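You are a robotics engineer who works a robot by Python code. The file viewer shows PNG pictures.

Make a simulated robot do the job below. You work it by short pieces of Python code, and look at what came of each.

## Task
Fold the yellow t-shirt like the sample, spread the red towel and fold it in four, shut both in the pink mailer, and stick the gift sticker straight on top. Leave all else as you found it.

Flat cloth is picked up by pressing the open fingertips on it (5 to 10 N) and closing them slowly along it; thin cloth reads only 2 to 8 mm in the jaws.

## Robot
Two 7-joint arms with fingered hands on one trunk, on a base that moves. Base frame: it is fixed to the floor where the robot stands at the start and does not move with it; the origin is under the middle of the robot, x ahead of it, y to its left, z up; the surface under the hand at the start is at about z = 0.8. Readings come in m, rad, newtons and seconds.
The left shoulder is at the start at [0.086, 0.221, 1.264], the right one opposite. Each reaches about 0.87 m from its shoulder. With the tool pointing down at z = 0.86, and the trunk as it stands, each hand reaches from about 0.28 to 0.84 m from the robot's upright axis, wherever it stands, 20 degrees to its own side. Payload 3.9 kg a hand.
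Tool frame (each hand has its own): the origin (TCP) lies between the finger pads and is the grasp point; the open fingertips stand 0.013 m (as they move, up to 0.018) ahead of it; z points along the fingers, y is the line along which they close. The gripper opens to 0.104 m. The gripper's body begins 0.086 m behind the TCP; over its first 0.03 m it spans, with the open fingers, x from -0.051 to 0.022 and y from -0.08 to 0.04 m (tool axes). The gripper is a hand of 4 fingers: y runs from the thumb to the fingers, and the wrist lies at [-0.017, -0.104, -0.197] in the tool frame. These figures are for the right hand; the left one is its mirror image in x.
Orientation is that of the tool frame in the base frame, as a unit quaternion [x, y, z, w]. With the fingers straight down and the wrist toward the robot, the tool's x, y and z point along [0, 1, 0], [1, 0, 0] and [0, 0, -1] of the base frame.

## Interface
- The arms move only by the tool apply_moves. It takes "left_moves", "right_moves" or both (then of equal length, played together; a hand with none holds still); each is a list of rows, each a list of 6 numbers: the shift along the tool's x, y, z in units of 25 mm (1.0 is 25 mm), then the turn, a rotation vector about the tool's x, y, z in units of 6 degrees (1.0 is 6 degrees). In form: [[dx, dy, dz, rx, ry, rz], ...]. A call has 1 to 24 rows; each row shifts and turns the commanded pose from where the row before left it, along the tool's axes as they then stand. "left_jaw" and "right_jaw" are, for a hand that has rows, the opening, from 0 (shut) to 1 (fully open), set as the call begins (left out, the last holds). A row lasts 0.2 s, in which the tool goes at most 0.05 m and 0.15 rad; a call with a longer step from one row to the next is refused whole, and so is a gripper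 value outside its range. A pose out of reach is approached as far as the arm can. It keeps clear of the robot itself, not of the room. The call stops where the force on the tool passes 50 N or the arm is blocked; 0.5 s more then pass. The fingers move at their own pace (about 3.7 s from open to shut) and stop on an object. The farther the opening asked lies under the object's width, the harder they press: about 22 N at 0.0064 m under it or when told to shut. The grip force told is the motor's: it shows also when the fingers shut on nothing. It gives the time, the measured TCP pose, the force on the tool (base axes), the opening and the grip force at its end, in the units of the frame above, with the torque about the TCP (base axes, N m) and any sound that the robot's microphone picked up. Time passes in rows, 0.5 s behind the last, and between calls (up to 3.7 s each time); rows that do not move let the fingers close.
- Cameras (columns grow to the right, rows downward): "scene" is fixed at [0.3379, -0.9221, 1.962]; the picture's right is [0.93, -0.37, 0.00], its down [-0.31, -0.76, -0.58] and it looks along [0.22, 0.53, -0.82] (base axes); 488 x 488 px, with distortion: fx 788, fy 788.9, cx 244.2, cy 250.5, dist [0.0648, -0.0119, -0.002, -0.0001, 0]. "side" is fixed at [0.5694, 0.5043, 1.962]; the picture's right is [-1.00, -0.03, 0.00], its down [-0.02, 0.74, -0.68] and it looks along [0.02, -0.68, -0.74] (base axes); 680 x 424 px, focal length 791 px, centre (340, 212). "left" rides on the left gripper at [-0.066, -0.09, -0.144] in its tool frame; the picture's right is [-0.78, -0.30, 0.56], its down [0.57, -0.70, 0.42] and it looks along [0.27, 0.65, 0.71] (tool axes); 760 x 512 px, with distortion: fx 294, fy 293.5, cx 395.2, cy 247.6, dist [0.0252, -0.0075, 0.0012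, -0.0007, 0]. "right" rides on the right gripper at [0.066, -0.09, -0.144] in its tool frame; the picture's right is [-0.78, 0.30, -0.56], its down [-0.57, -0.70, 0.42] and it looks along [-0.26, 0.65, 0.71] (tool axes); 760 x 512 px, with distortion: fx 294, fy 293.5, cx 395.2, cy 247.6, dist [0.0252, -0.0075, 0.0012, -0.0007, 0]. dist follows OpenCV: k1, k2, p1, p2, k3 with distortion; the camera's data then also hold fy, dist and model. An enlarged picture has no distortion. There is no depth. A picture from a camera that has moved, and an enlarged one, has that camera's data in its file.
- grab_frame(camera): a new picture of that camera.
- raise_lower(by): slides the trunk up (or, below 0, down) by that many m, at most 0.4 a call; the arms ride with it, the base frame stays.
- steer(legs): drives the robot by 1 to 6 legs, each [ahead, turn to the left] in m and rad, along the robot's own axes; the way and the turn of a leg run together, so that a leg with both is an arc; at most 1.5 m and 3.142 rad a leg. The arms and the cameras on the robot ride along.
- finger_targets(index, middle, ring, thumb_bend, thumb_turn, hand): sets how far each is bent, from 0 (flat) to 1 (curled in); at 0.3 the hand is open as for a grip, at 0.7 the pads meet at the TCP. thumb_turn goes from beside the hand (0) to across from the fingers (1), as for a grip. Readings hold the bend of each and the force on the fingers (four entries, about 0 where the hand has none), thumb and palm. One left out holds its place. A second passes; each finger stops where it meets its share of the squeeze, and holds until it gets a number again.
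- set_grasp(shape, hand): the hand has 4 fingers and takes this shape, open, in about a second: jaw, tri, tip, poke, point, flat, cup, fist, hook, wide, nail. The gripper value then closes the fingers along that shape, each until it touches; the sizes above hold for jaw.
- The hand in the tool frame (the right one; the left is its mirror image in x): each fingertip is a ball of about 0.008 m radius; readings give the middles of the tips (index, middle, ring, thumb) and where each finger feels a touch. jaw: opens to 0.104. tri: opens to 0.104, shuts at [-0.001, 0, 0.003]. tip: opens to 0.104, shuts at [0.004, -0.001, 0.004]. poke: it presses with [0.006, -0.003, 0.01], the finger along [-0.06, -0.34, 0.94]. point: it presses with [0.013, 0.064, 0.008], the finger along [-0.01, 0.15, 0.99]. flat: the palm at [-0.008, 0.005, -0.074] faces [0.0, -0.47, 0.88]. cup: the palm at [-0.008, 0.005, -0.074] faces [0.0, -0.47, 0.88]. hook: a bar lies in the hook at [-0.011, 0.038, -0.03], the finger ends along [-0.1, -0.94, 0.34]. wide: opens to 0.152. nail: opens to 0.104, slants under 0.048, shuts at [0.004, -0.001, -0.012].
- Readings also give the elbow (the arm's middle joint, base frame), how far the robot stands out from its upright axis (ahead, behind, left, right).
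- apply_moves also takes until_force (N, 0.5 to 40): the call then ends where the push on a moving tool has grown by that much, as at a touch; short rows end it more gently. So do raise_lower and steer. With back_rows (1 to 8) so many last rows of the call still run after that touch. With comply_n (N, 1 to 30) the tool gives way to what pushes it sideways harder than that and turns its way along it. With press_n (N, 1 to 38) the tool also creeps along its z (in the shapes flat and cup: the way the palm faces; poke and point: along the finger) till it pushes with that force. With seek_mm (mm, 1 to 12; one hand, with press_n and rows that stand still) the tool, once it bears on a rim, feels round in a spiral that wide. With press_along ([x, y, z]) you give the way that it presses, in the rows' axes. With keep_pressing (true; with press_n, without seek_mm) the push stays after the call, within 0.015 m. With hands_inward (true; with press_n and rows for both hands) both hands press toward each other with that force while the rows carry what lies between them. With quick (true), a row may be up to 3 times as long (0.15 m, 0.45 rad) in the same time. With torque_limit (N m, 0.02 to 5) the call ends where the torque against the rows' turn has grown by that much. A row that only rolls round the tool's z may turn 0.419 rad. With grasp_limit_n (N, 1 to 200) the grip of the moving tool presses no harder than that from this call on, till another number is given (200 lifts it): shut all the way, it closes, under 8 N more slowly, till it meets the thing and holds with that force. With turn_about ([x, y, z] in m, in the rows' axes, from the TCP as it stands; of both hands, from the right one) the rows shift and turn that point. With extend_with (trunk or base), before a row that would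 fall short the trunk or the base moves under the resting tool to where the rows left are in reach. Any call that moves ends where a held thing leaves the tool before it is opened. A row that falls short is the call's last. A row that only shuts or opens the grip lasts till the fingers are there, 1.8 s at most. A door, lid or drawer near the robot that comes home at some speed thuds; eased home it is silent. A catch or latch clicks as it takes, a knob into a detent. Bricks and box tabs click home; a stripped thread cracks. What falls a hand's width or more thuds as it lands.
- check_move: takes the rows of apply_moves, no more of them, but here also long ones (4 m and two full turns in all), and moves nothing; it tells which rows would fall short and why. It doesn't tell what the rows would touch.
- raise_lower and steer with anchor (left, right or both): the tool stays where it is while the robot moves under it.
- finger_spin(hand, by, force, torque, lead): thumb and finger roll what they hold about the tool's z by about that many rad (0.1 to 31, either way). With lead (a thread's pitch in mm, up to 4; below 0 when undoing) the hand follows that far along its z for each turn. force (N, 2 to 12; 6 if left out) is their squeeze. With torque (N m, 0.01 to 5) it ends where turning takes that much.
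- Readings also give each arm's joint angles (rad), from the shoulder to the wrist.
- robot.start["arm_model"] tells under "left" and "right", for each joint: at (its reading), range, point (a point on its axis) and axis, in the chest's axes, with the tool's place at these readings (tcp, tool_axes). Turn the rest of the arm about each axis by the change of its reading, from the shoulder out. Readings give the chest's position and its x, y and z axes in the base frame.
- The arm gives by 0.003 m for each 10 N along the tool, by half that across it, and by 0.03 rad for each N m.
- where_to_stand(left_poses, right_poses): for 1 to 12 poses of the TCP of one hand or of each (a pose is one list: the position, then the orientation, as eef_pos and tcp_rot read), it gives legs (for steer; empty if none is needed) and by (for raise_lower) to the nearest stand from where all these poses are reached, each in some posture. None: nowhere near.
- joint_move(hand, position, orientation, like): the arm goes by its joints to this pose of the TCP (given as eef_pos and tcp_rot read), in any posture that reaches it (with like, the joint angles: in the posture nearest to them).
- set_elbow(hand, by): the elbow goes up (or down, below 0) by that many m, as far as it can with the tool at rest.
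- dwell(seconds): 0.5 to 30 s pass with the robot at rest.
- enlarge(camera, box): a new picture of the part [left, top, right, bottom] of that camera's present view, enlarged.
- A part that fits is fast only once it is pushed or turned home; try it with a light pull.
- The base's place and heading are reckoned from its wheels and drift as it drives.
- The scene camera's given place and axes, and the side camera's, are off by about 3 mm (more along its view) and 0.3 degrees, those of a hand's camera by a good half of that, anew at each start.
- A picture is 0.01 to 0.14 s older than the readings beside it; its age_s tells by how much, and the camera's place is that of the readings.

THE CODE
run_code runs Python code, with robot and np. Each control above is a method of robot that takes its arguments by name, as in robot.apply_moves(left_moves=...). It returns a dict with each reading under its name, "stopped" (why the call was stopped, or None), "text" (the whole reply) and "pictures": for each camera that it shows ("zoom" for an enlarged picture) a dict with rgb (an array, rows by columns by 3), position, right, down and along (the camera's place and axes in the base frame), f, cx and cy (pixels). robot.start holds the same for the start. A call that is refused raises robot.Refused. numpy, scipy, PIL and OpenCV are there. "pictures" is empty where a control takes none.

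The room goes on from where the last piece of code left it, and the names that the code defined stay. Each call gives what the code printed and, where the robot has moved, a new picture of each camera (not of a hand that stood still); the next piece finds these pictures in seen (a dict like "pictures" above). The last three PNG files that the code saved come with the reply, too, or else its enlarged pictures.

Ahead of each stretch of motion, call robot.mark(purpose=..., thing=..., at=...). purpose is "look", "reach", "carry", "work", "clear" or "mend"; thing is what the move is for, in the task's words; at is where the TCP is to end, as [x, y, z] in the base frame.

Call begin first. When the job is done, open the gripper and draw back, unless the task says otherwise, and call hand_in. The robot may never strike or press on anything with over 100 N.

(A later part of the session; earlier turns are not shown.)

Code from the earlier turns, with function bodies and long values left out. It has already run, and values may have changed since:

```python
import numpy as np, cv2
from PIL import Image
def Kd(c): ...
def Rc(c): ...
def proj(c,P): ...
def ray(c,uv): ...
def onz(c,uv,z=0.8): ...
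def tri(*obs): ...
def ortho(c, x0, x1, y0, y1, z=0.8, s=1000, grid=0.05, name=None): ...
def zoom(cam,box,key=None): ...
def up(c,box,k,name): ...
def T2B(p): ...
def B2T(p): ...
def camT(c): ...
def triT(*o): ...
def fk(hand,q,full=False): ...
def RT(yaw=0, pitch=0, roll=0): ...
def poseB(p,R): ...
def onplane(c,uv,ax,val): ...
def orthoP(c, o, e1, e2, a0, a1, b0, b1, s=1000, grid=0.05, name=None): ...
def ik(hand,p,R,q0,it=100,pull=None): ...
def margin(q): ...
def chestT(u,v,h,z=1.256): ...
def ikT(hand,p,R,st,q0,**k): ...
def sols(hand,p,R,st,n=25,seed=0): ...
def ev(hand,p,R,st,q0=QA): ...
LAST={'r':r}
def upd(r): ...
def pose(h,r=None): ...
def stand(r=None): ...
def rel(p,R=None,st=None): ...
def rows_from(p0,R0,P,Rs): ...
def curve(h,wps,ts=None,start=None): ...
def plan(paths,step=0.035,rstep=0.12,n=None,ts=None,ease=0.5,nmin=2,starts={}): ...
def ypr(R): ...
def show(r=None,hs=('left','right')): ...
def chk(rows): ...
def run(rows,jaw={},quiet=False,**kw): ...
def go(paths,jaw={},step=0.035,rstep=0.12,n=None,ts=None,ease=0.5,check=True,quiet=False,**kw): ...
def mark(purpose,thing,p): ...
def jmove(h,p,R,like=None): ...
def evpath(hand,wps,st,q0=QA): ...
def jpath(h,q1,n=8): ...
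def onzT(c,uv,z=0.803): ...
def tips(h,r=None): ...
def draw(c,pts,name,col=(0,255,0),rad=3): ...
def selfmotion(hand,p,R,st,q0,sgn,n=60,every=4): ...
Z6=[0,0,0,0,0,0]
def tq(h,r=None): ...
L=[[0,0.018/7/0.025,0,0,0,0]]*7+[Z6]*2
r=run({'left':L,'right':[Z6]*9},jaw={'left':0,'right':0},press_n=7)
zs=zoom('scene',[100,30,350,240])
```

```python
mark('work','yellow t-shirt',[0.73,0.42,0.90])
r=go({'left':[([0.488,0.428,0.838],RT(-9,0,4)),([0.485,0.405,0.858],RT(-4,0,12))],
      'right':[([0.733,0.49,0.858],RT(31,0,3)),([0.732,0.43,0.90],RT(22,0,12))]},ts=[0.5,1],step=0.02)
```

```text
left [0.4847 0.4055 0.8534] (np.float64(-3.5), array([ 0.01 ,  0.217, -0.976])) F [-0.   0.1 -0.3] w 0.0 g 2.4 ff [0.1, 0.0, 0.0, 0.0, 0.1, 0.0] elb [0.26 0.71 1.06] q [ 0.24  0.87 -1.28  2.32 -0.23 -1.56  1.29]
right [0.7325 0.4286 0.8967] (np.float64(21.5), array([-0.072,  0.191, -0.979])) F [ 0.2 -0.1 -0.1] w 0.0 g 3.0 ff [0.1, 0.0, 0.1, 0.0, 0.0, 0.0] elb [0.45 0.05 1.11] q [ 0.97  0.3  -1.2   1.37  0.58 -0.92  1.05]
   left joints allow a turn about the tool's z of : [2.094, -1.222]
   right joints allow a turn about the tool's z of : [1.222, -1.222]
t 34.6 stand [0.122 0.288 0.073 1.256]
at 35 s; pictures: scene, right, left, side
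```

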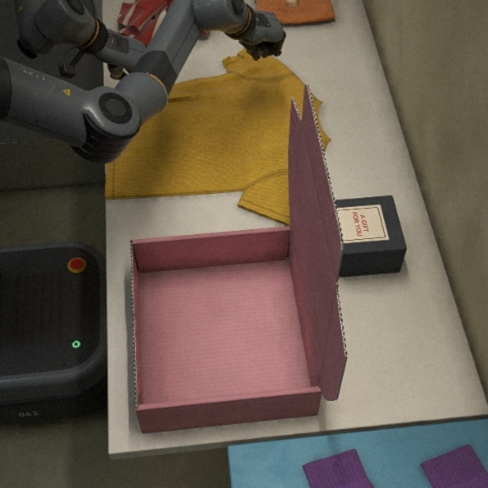

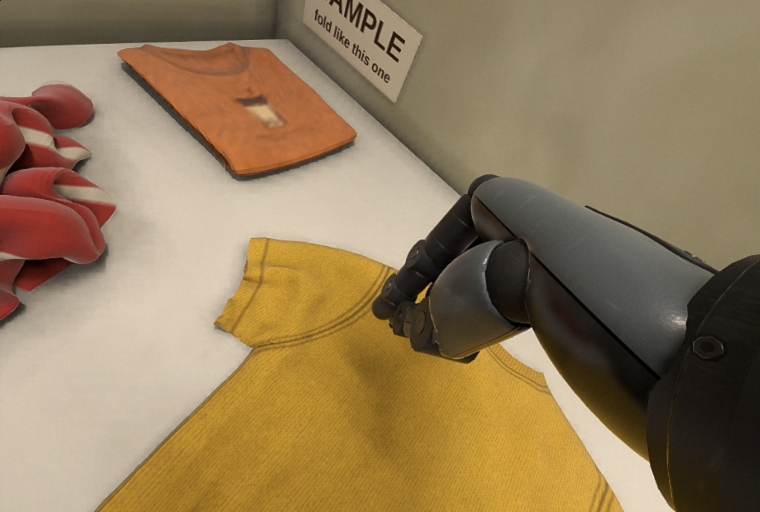

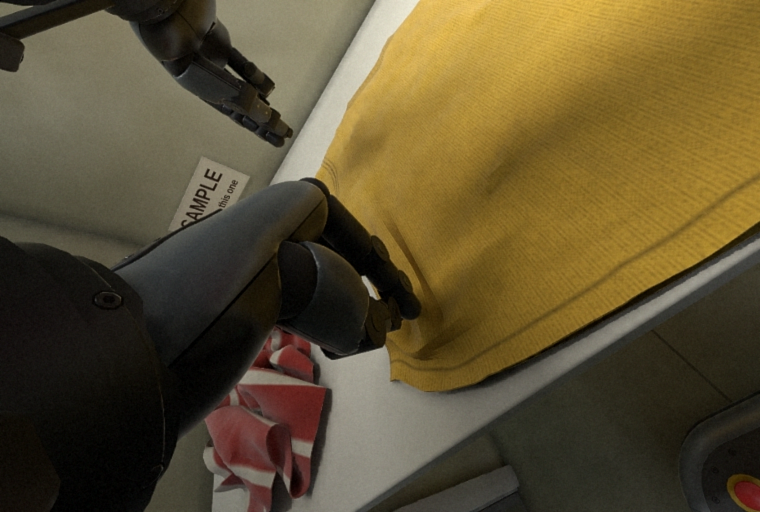

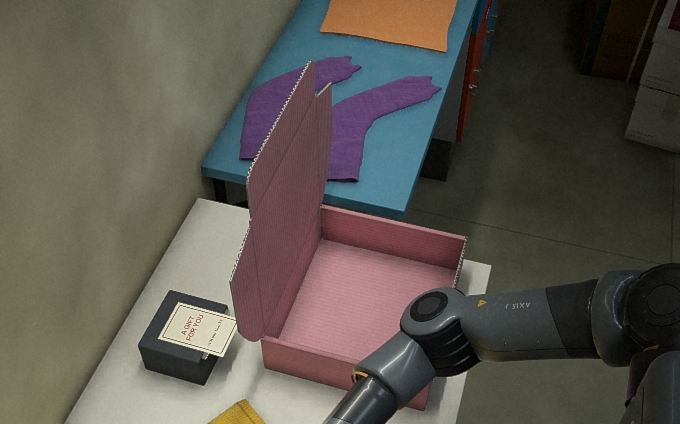

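```python
P6=dict(seen)
zs=zoom('scene',[90,30,350,240])
ortho(camT(zs),0.35,1.0,-0.05,0.65,z=0.803,s=1300,name='o1.png')
ortho(camT(P6['left']),0.35,0.95,0.05,0.7,z=0.803,s=1400,name='o2.png')
ortho(camT(P6['right']),0.5,0.95,0.2,0.7,z=0.803,s=1600,name='o3.png')
```

```text
at 36 s; pictures: o1.png, o2.png, o3.png
```

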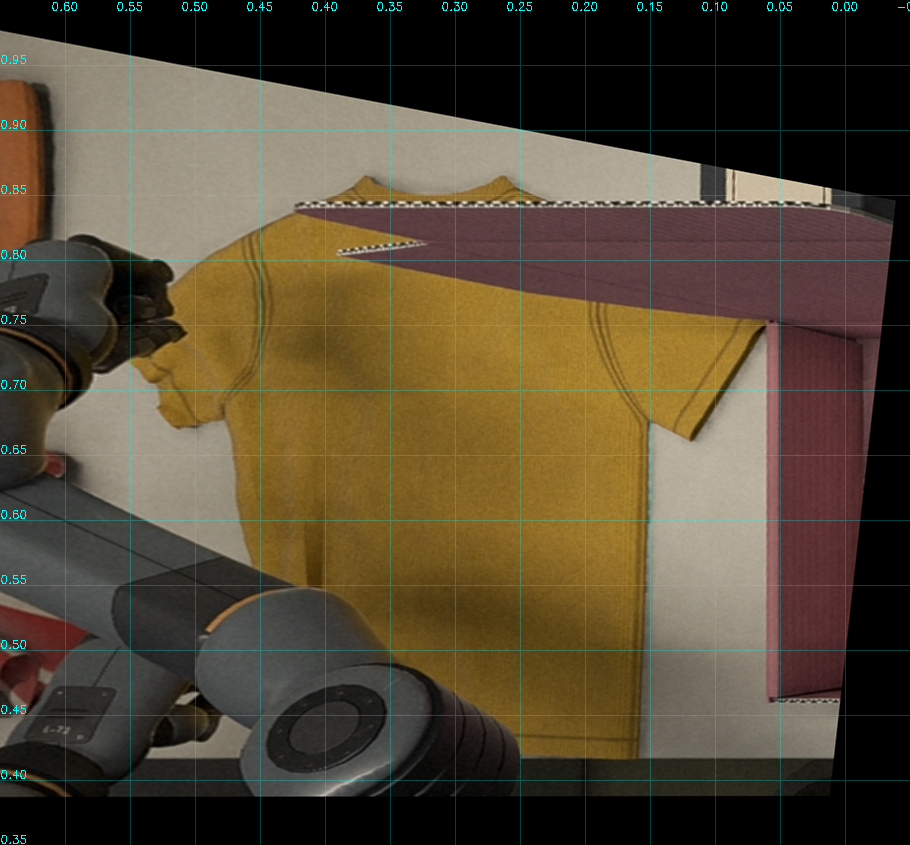

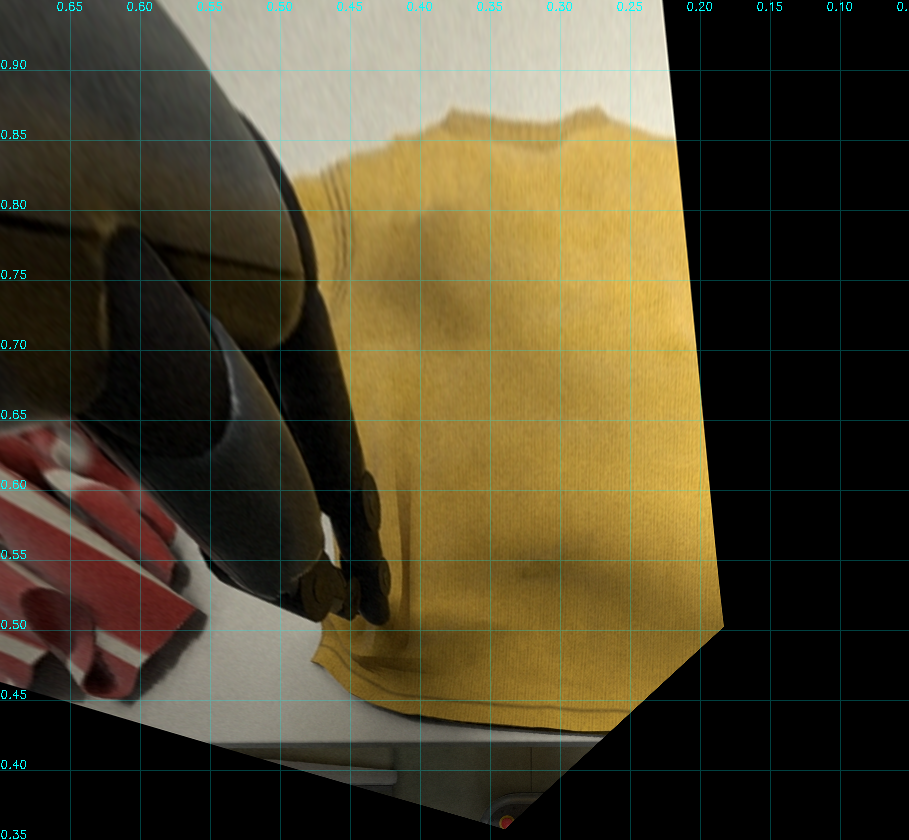

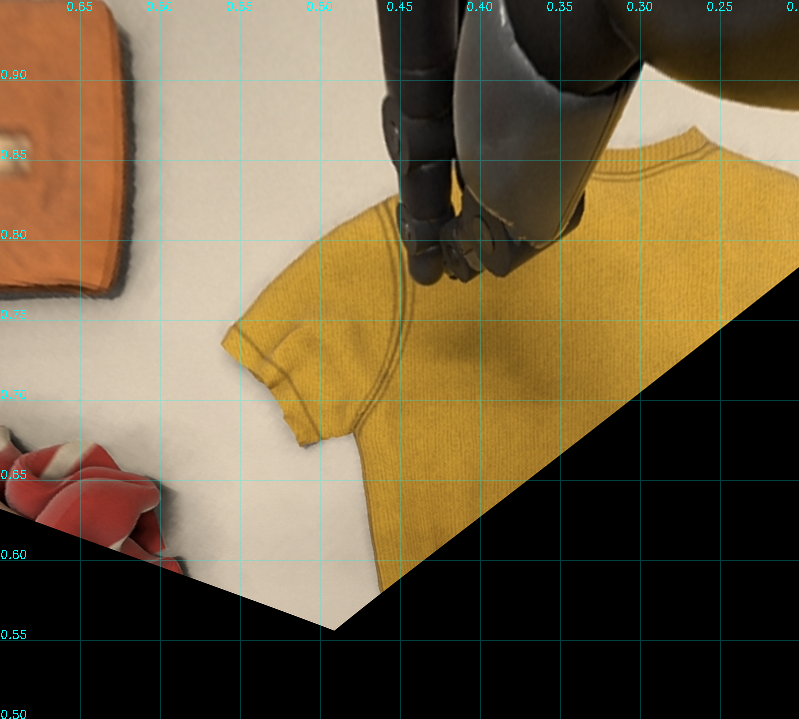

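```python
mark('mend','yellow t-shirt',[0.727,0.507,0.813])
r=upd(robot.set_grasp(shape='jaw',hand='right'))
r=go({'right':[([0.728,0.495,0.85],RT(30,1)),([0.727,0.507,0.824],RT(32,1))]},jaw={'right':0.7},n=6)
print(r['right_fingertips'],tips('right'))
```

```text
left [0.4852 0.4067 0.8539] (np.float64(-3.6), array([ 0.011,  0.216, -0.976])) F [-0.   0.1 -0.1] w 0.0 g 2.7 ff [0.1, 0.0, 0.0, 0.1, 0.1, 0.0] elb [0.26 0.71 1.06] q [ 0.24  0.87 -1.28  2.32 -0.23 -1.56  1.29]
right [0.7272 0.5073 0.8234] (np.float64(32.1), array([ 0.014,  0.008, -1.   ])) F [-0.1 -0.  -0.1] w 0.0697 g 0.1 ff [0.0, 0.1, 0.0, 0.0, 0.0, 0.1] elb [0.44 0.17 1.12] q [ 1.12 -0.08 -1.47  0.82  0.63 -0.71  0.96]
   right joints allow a turn about the tool's z of : [0.349, -0.349]
t 38.5 stand [0.122 0.288 0.073 1.256]
[[0.0104, 0.0411, 0.0042], [-0.0109, 0.0433, 0.004], [-0.0329, 0.045, 0.0008], [0.0002, -0.0425, 0.0034]] [[0.7565 0.538  0.8198]
 [0.7697 0.5211 0.8201]
 [0.7828 0.5034 0.8233]
 [0.6911 0.4849 0.8193]]
at 38 s; pictures: scene, right, side
```

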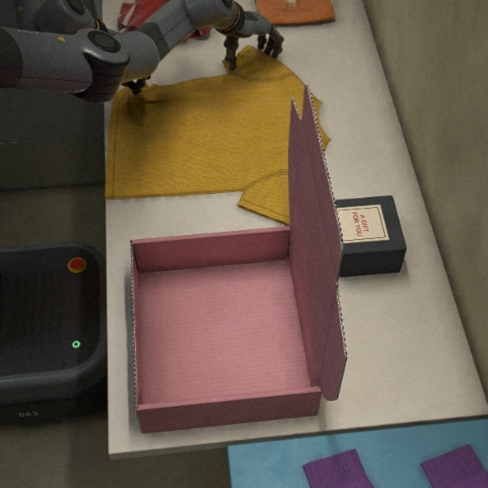

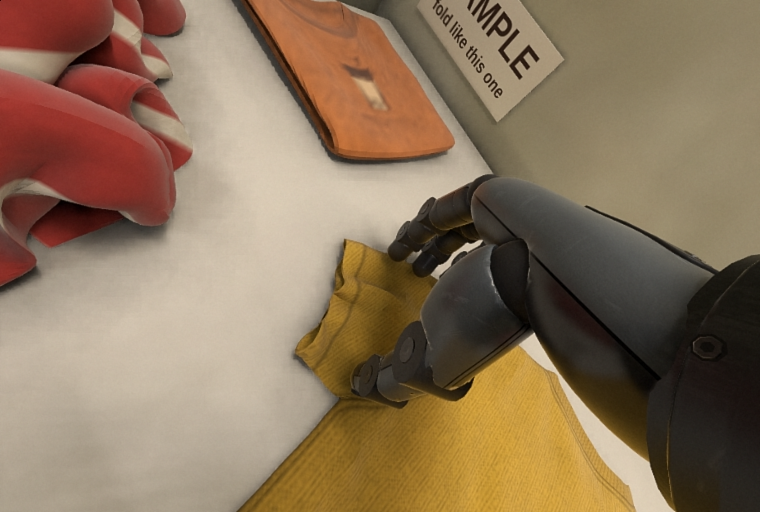

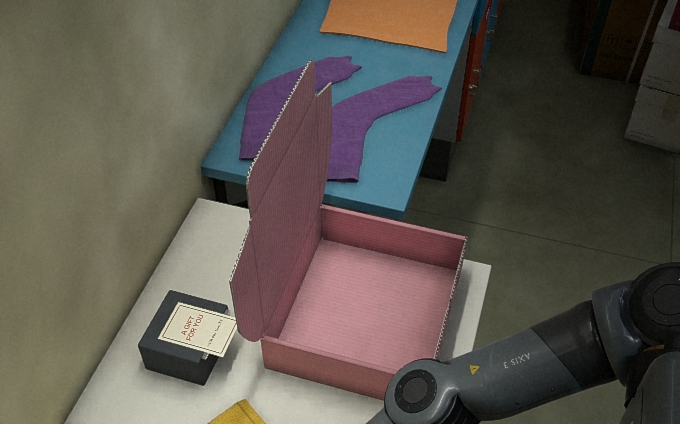

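```python
r=run({'right':[[0,0,0.14,0,0,0]]*2+[Z6]*2},press_n=5); print(tq('right'))
r=run({'right':[[0,-0.008/8/0.025,0,0,0,0]]*8+[Z6]*1},jaw={'right':0.2},press_n=5); print(tq('right'))
Image.fromarray(zoom('right',[300,220,480,400])['rgb']).save('z1.png')
```

```text
left [0.4842 0.4062 0.8538] (np.float64(-3.6), array([ 0.011,  0.216, -0.976])) F [-0.2  0.2 -0.1] w 0.0 g 3.4 ff [0.0, 0.1, 0.1, 0.0, 0.0, 0.0] elb [0.26 0.71 1.06] q [ 0.24  0.87 -1.28  2.32 -0.23 -1.56  1.29]
right [0.7275 0.5076 0.8118] (np.float64(32.1), array([ 0.016,  0.007, -1.   ])) F [ 0.3 -0.4  5.9] w 0.0716 g 0.1 ff [0.2, 0.0, 0.0, 0.0, 0.0, 0.1] elb [0.44 0.18 1.12] q [ 1.1  -0.12 -1.48  0.74  0.63 -0.67  0.94]
   left_mean force : [-0.04, 0.1, -0.06]
   right_mean force : [0.31, -0.47, 2.74]
   right joints allow a turn about the tool's z of : [0.349, -0.349]
t 39.5 stand [0.122 0.288 0.073 1.256]
(array([-0.55,  0.15, -5.9 ]), array([ 0.047, -0.017, -0.01 ]))
left [0.4843 0.4064 0.8536] (np.float64(-3.6), array([ 0.011,  0.216, -0.976])) F [-0.3 -0.1 -0.1] w 0.0 g 3.0 ff [0.1, 0.1, 0.1, 0.1, 0.1, 0.1] elb [0.26 0.71 1.06] q [ 0.24  0.87 -1.28  2.32 -0.23 -1.56  1.29]
right [0.7208 0.5038 0.8109] (np.float64(32.2), array([ 0.021,  0.011, -1.   ])) F [1.1 0.5 7.7] w 0.0127 g 1.0 ff [0.0, 0.0, 0.1, 0.0, 0.1, 0.0] elb [0.44 0.16 1.11] q [ 1.08 -0.07 -1.48  0.82  0.58 -0.7   0.98]
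   right joints allow a turn about the tool's z of : [0.349, -0.349]
t 41.8 stand [0.122 0.288 0.073 1.256]
(array([-0.17,  1.39, -7.67]), array([ 0.025, -0.013, -0.02 ]))
at 42 s; pictures: scene, right, side, z1.png
```

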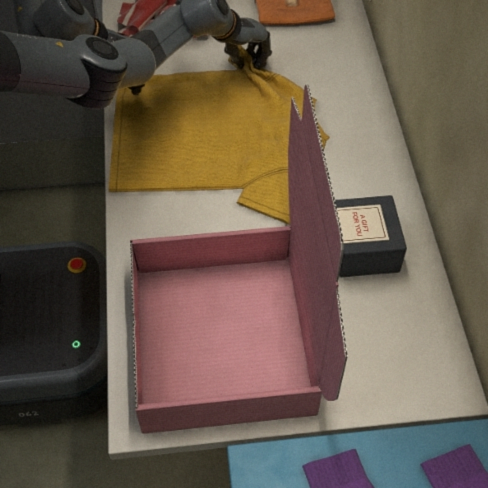

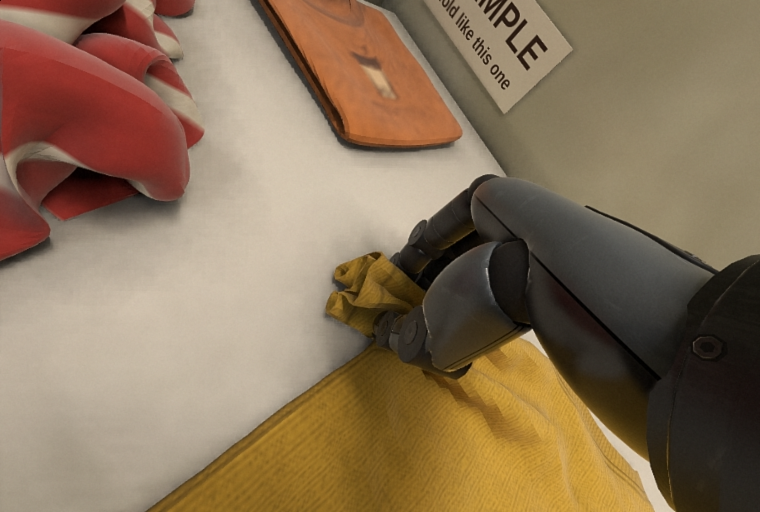

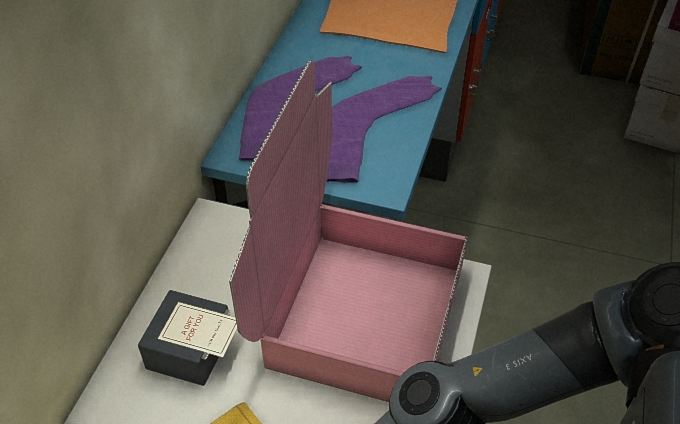

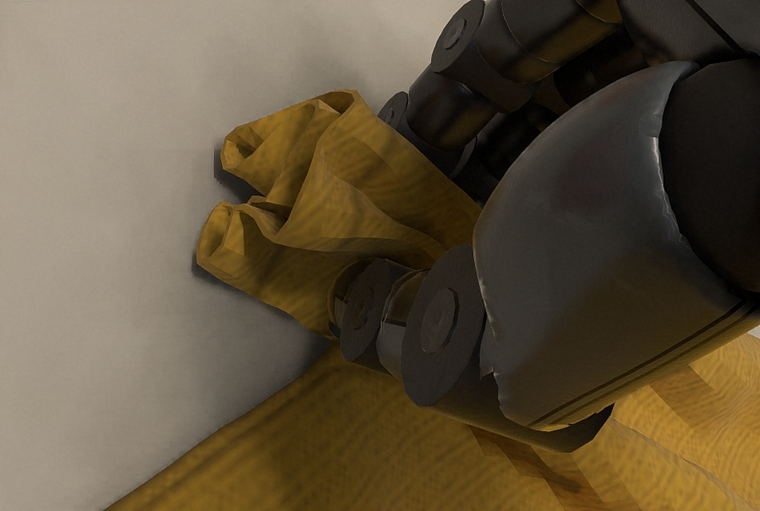

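```python
r=run({'right':[Z6]*2+[[0,0,-0.16,0,0,0]]*3},jaw={'right':0.0})
P7={k:robot.grab_frame(camera=k)['pictures'][k] for k in ('left','right')}
zs=zoom('scene',[90,30,350,240])
ortho(camT(zs),0.35,1.0,-0.05,0.65,z=0.803,s=1300,name='o1.png')
ortho(camT(P7['left']),0.35,0.95,0.05,0.7,z=0.803,s=1400,name='o2.png')
```

```text
left [0.485  0.4065 0.8538] (np.float64(-3.6), array([ 0.011,  0.216, -0.976])) F [-0.2  0.2 -0.1] w 0.0 g 3.3 ff [0.0, 0.1, 0.1, 0.0, 0.1, 0.0] elb [0.26 0.71 1.06] q [ 0.24  0.87 -1.28  2.32 -0.23 -1.56  1.29]
right [0.7206 0.5028 0.8188] (np.float64(32.1), array([ 0.018,  0.008, -1.   ])) F [ 0.2 -0.1  0.2] w 0.0029 g 22.4 ff [0.0, 0.1, 0.1, 0.1, 0.0, 0.0] elb [0.45 0.16 1.13] q [ 1.15 -0.03 -1.57  0.88  0.64 -0.7   1.06]
   right joints allow a turn about the tool's z of : [0.524, -0.349]
t 43.4 stand [0.122 0.288 0.073 1.256]
at 44 s; pictures: scene, right, side, o1.png, o2.png
```

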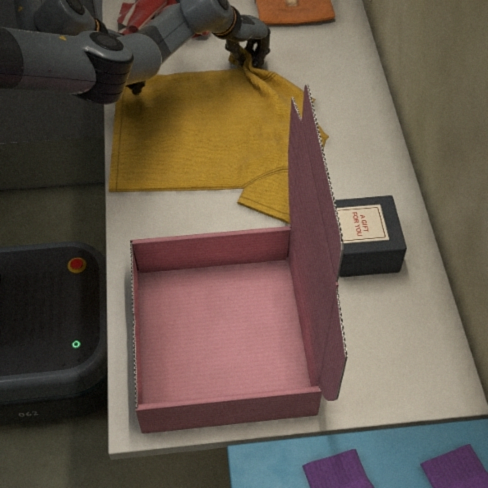

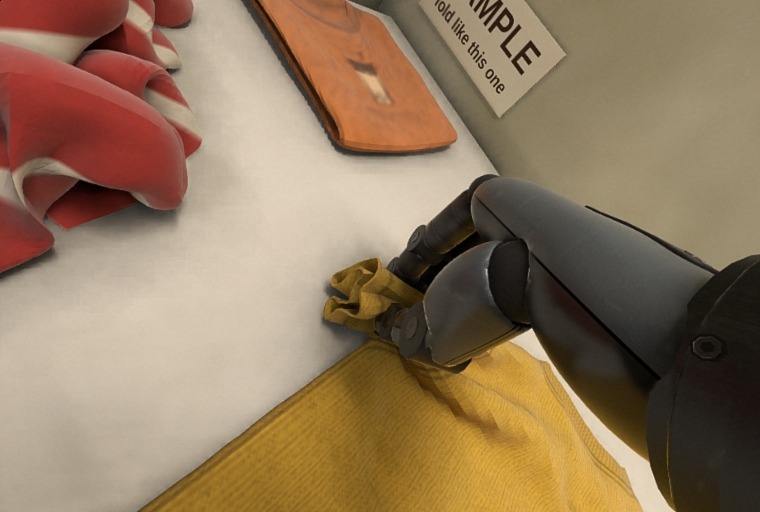

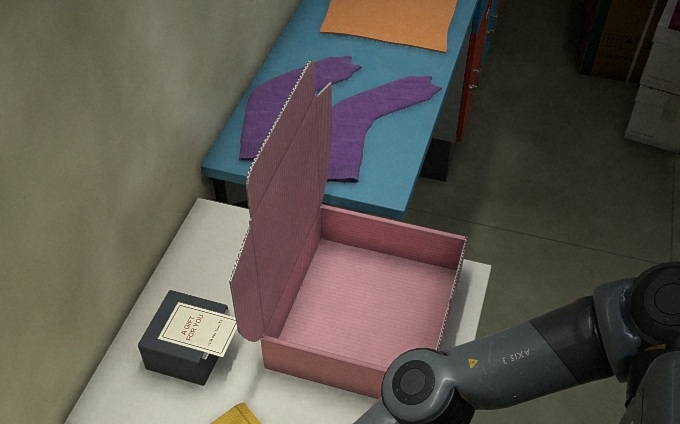

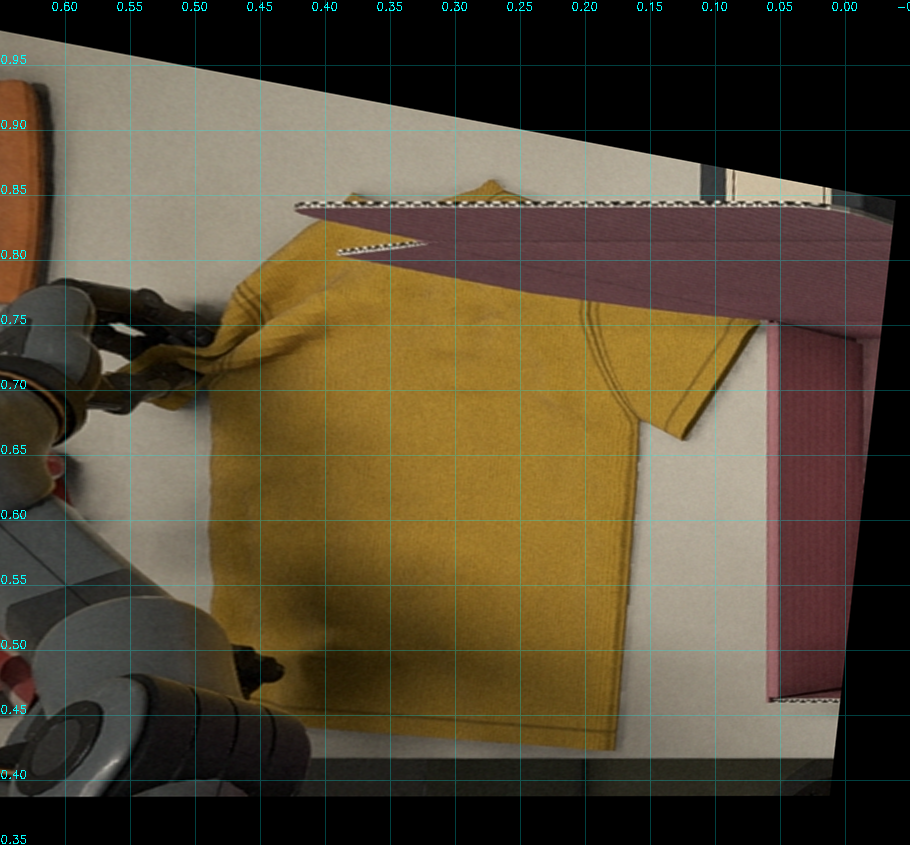

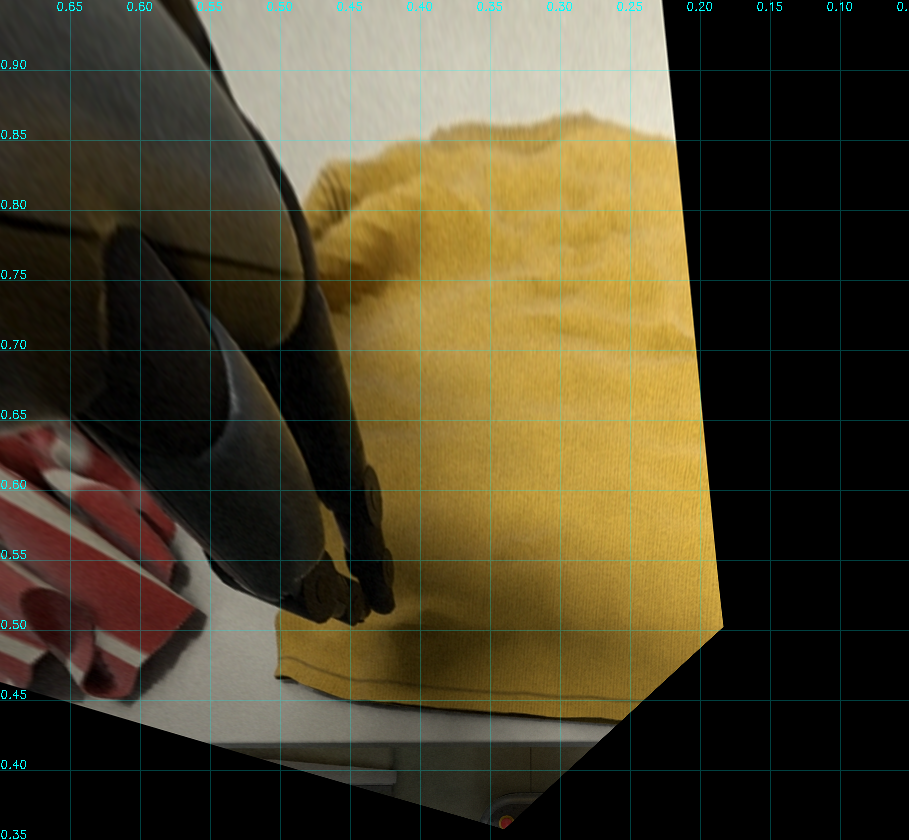

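```python
mark('mend','yellow t-shirt',[0.508,0.487,0.813])
r=upd(robot.set_grasp(shape='jaw',hand='left'))
r=go({'left':[([0.503,0.475,0.845],RT(-5,1)),([0.508,0.487,0.824],RT(-5,1))]},jaw={'left':0.68},n=6)
print(tips('left'))
```

```text
left [0.5085 0.4867 0.8229] (np.float64(-5.2), array([ 0.015, -0.007, -1.   ])) F [ 0.1  0.4 -0.2] w 0.0728 g 0.0 ff [0.1, 0.0, 0.1, 0.0, 0.1, 0.1] elb [0.22 0.78 1.14] q [ 0.06  1.25 -1.08  2.28 -0.15 -0.93  1.44]
right [0.7208 0.5034 0.8189] (np.float64(32.1), array([ 0.018,  0.008, -1.   ])) F [ 0.2 -0.3  0.1] w 0.0027 g 22.0 ff [0.1, 0.0, 0.0, 0.0, 0.0, 0.1] elb [0.45 0.16 1.13] q [ 1.15 -0.03 -1.57  0.88  0.64 -0.69  1.05]
   left joints allow a turn about the tool's z of : [1.047, -1.047]
t 47.0 stand [0.122 0.288 0.073 1.257]
[[0.5506 0.472  0.8194]
 [0.5529 0.4942 0.8189]
 [0.5558 0.5157 0.8223]
 [0.4644 0.4904 0.8193]]
at 47 s; pictures: scene, left, side
```

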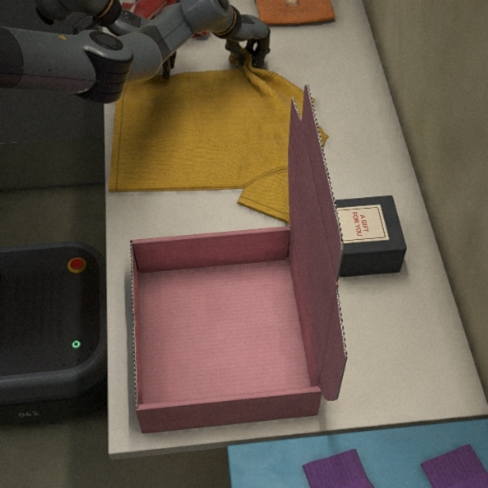

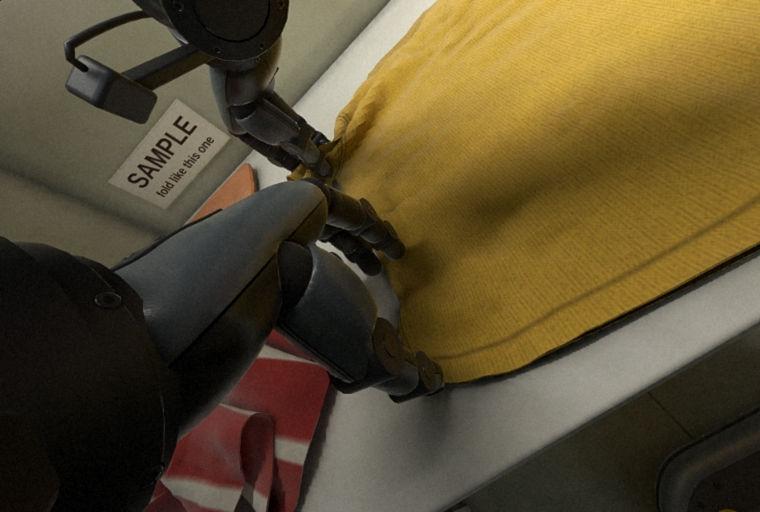

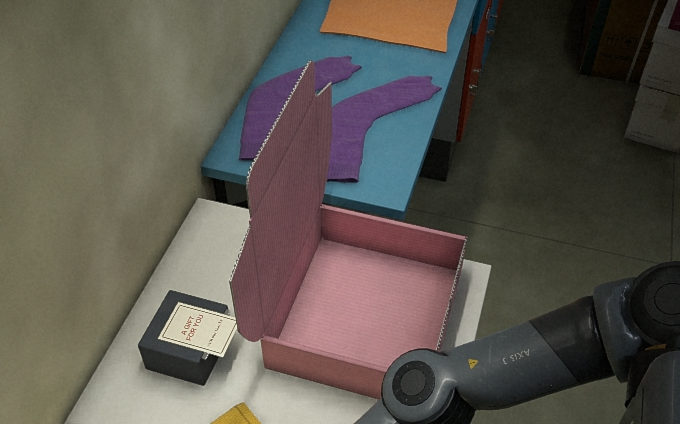

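```python
z=zoom('left',[330,210,520,420])
t=tips('left').copy(); t[:,2]=0.804
draw(z,t,'d1.png',rad=10)
ortho(camT(z),0.42,0.62,0.40,0.56,z=0.804,s=4000,grid=0.02,name='o1.png')
```

```text
at 47 s; pictures: d1.png, o1.png
```

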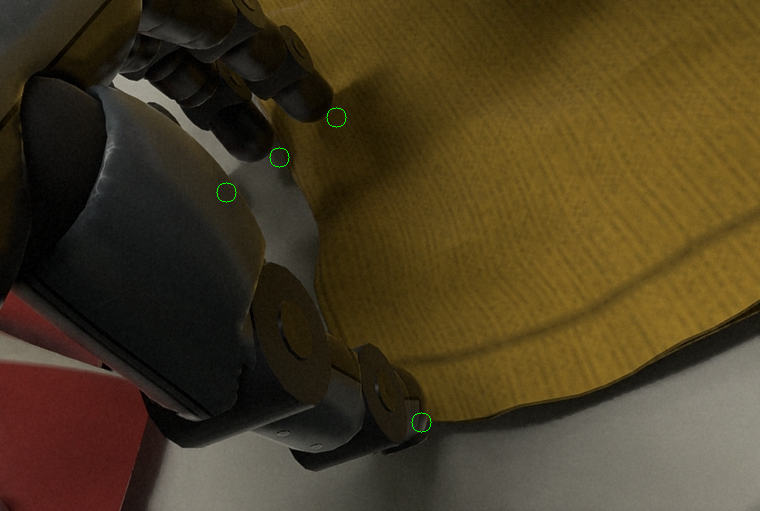

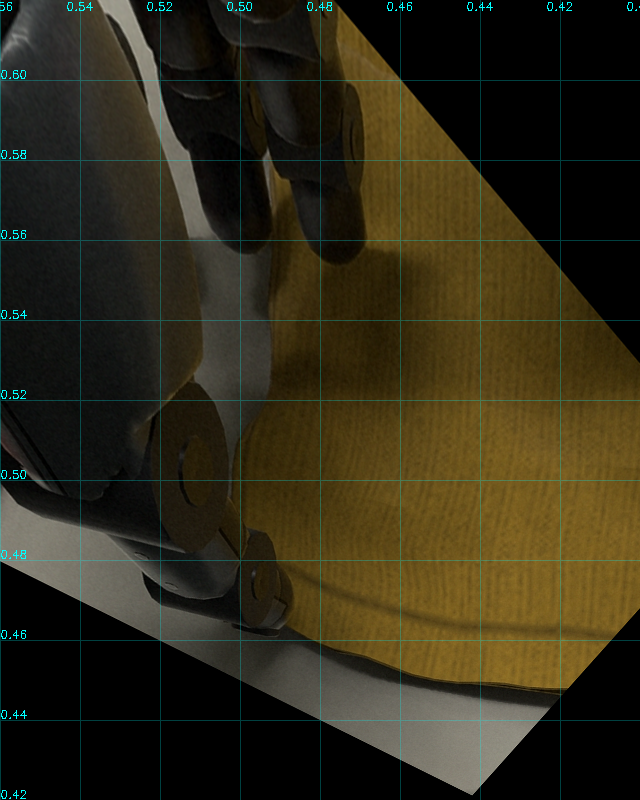

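```python
def down_press(targets,n=5,zeros=2):
    rows=plan({h:[w] for h,w in targets.items()},n=2,ease=0)
    rows={h:v+[Z6]*zeros for h,v in rows.items()}
    return run(rows,press_n=n,quiet=True)
r=down_press({'left':([0.511,0.479,0.817],RT(-5,1))}); show(r,['left']); print(tq('left'))
r=run({'left':[[0,0.026/9/0.025,0,0,0,0]]*9},jaw={'left':0.2},press_n=5); print(tq('left'))
Image.fromarray(zoom('left',[330,220,510,400])['rgb']).save('z1.png')
```

```text
left [0.5112 0.4784 0.8142] (np.float64(-5.2), array([ 0.013,  0.003, -1.   ])) F [-1.   0.1  6.6] w 0.0616 g 2.1 ff [0.0, 0.0, 0.0, 0.1, 0.1, 0.1] elb [0.22 0.77 1.13] q [ 0.08  1.19 -1.1   2.25 -0.15 -0.96  1.42]
   left_mean force : [-0.34, 0.51, 5.64]
   right_mean force : [0.15, -0.35, 0.13]
   left joints allow a turn about the tool's z of : [1.396, -1.222]
t 48.3 stand [0.122 0.288 0.073 1.257]
(array([ 0.08, -0.9 , -6.61]), array([0.238, 0.006, 0.001]))
left [0.5368 0.4759 0.8134] (np.float64(-5.2), array([ 0.017,  0.002, -1.   ])) F [-1.1 -0.1  7.4] w 0.012 g 0.4 ff [0.1, 0.0, 0.1, 0.0, 0.0, 0.0] elb [0.23 0.77 1.12] q [ 0.14  1.15 -1.09  2.19 -0.09 -0.95  1.39]
right [0.7198 0.5032 0.8198] (np.float64(32.1), array([ 0.018,  0.008, -1.   ])) F [-0.  -0.2  0.2] w 0.0027 g 22.2 ff [0.1, 0.0, 0.1, 0.0, 0.0, 0.0] elb [0.45 0.16 1.13] q [ 1.15 -0.03 -1.57  0.88  0.64 -0.7   1.06]
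   left joints allow a turn about the tool's z of : [1.047, -1.047]
t 50.6 stand [0.122 0.288 0.073 1.257]
(array([-0.18, -0.98, -7.42]), array([ 0.062, -0.034,  0.01 ]))
at 51 s; pictures: scene, left, side, z1.png
```

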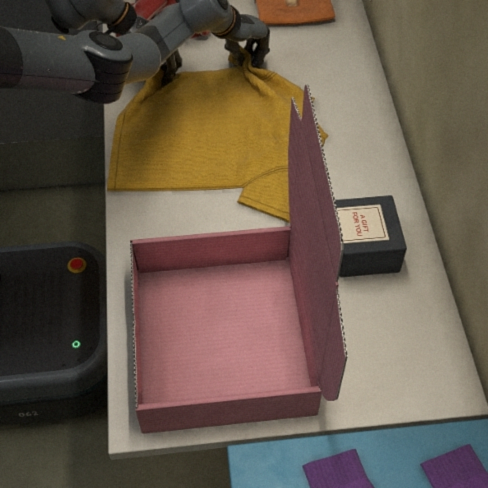

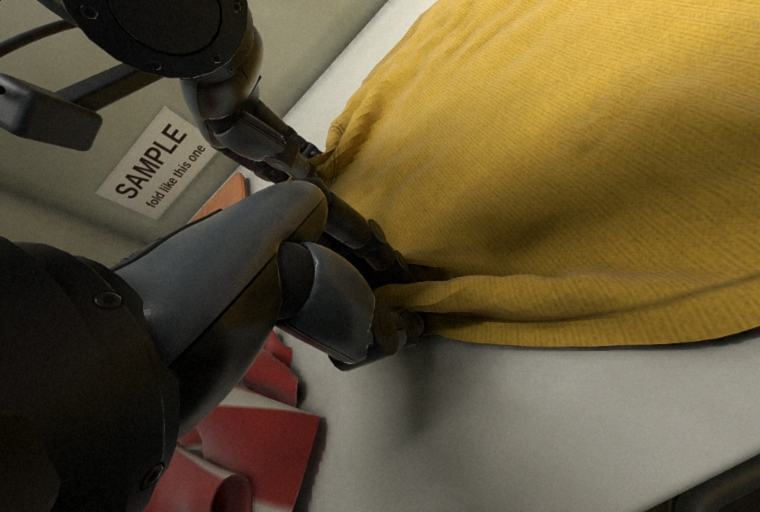

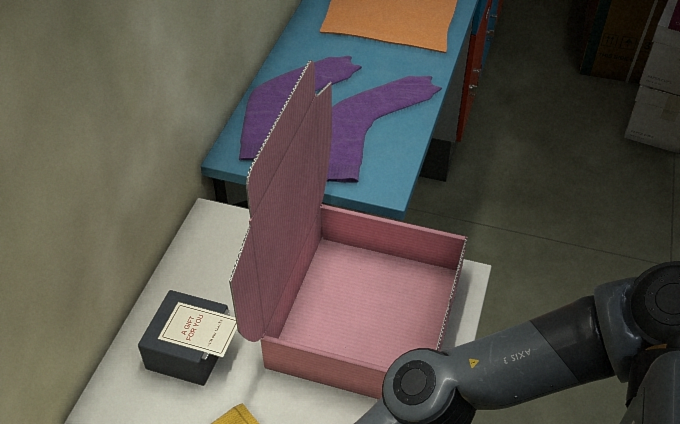

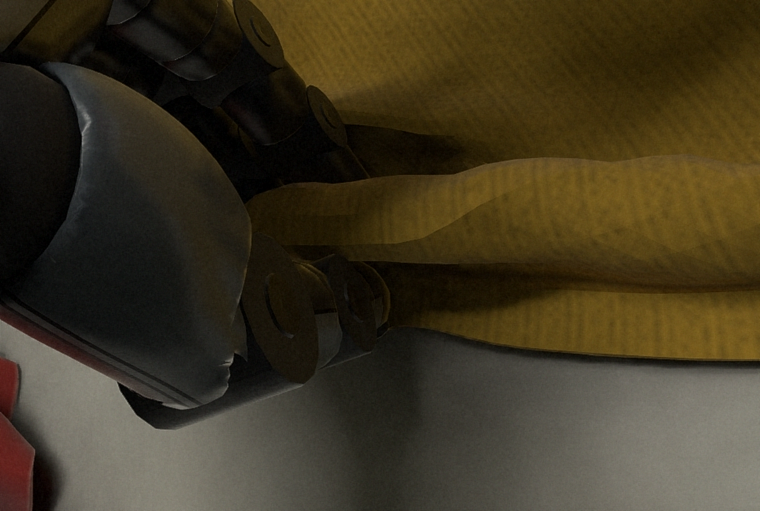

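```python
mark('work','yellow t-shirt',[0.725,0.33,0.85])
r=run({'left':[Z6]*2+[[0,0,-0.16,0,0,0]]*2},jaw={'left':0.0},quiet=True); show(r,['left'])
paths={'left':[([0.532,0.46,0.855],RT(-5,0,8)),([0.527,0.42,0.872],RT(-5,0,20)),([0.522,0.385,0.86],RT(-8,0,33)),([0.52,0.368,0.842],RT(-10,0,40))],
      'right':[([0.722,0.475,0.87],RT(26,0,8)),([0.725,0.415,0.895],RT(15,0,24)),([0.727,0.36,0.878],RT(3,0,42)),([0.728,0.33,0.85],RT(-5,0,52))]}
rows=plan(paths,step=0.016,ts=[0.25,0.5,0.75,1]); print(len(rows['left']),chk(rows))
```

```text
left [0.5368 0.4768 0.8182] (np.float64(-5.1), array([ 0.017,  0.002, -1.   ])) F [-0.1 -0.   0. ] w 0.0051 g 22.8 ff [0.0, 0.1, 0.0, 0.0, 0.0, 0.1] elb [0.23 0.77 1.12] q [ 0.14  1.16 -1.08  2.21 -0.08 -0.96  1.38]
   left joints allow a turn about the tool's z of : [1.047, -0.873]
t 52.1 stand [0.122 0.288 0.073 1.257]
23 every row is in reach
at 52 s; pictures: scene, left, side
```

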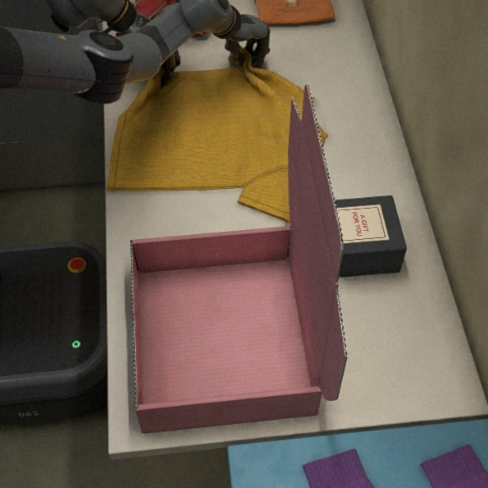

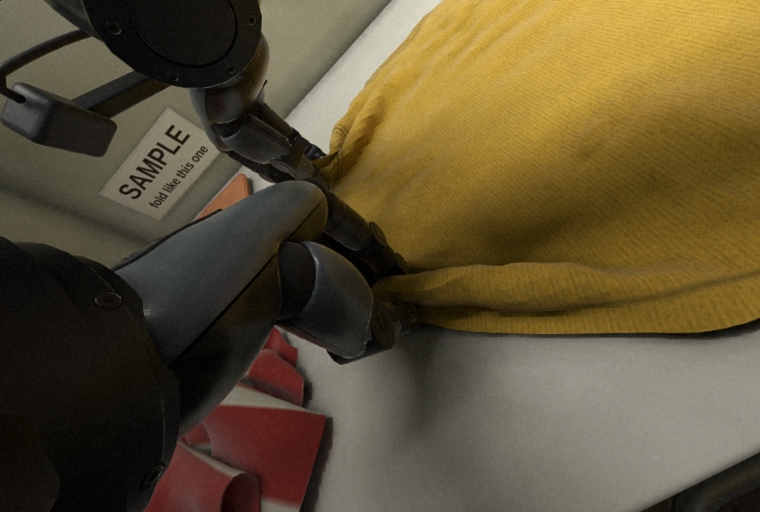

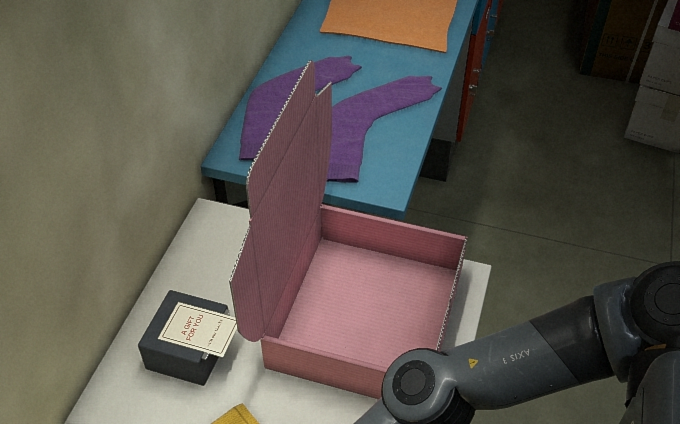

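```python
paths={'left':[([0.536,0.46,0.853],RT(-5,0,8)),([0.535,0.42,0.87],RT(-5,0,21)),([0.534,0.382,0.858],RT(-8,0,36))],
      'right':[([0.72,0.475,0.868],RT(26,0,8)),([0.72,0.415,0.892],RT(15,0,25)),([0.719,0.355,0.875],RT(3,0,45))]}
r=go(paths,step=0.02,ts=[0.33,0.66,1])
```

```text
left [0.5341 0.3816 0.8579] (np.float64(-8.1), array([ 0.085,  0.578, -0.811])) F [ 0.3 -0.  -0.2] w 0.0021 g 22.2 ff [0.0, 0.0, 0.0, 0.0, 0.1, 0.0] elb [0.35 0.64 1.04] q [ 0.52  0.58 -1.43  2.02 -0.21 -1.87  1.1 ]
right [0.7187 0.3541 0.8746] (np.float64(2.9), array([-0.033,  0.707, -0.707])) F [-0.4 -0.   0.7] w 0.0025 g 21.6 ff [0.0, 0.0, 0.1, 0.0, 0.0, 0.0] elb [ 0.38 -0.05  1.06] q [ 0.61  0.58 -1.09  1.57  0.4  -0.46  1.53]
   left joints allow a turn about the tool's z of : [1.92, -1.047]
   right joints allow a turn about the tool's z of : [2.269, -1.571]
t 55.4 stand [0.122 0.288 0.073 1.256]
at 56 s; pictures: scene, right, left, side
```

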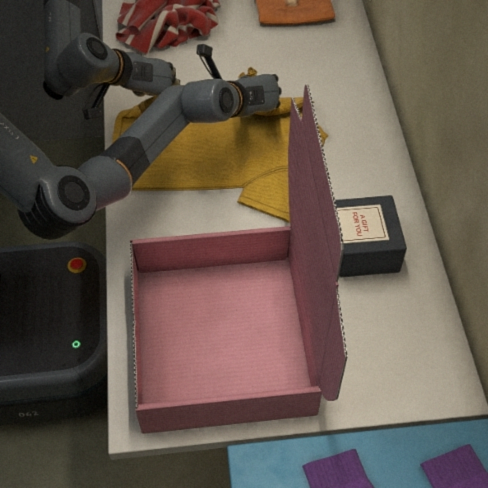

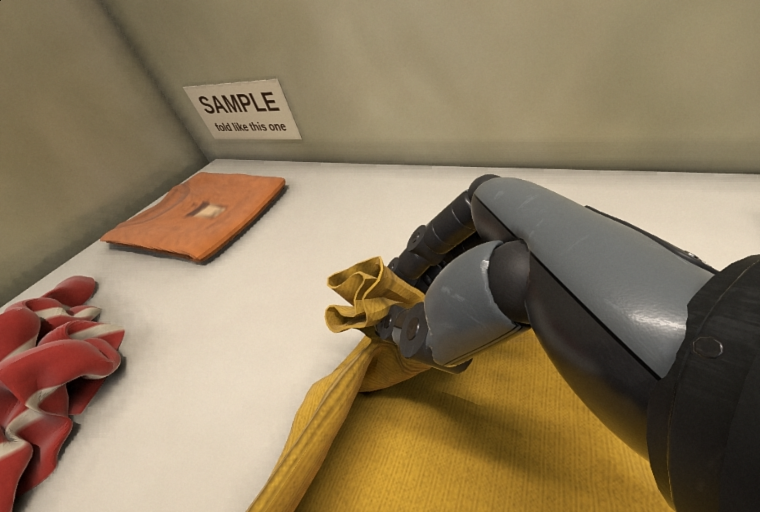

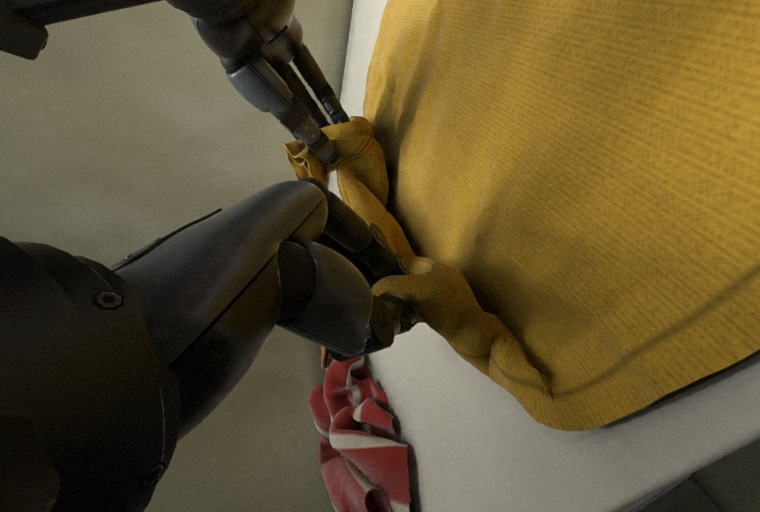

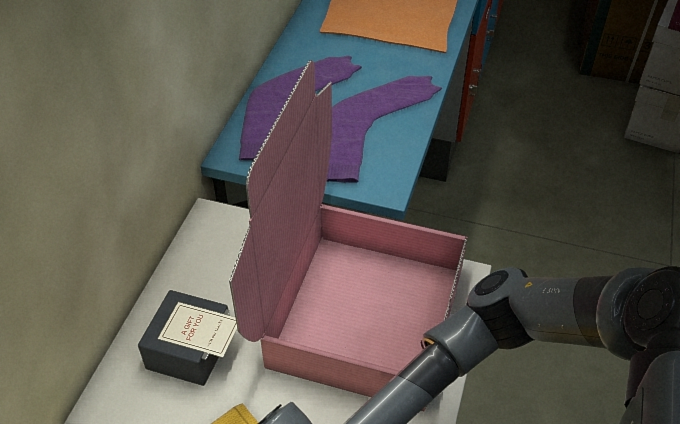

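```python
P8=dict(seen)
zs=zoom('scene',[90,30,350,240])
ortho(camT(zs),0.35,1.0,-0.05,0.65,z=0.803,s=1300,name='o1.png')
Image.fromarray(zoom('left',[270,90,640,450])['rgb']).save('z1.png')
ortho(camT(P8['left']),0.38,0.95,0.15,0.6,z=0.803,s=1600,name='o2.png')
```

```text
at 56 s; pictures: o1.png, z1.png, o2.png
```

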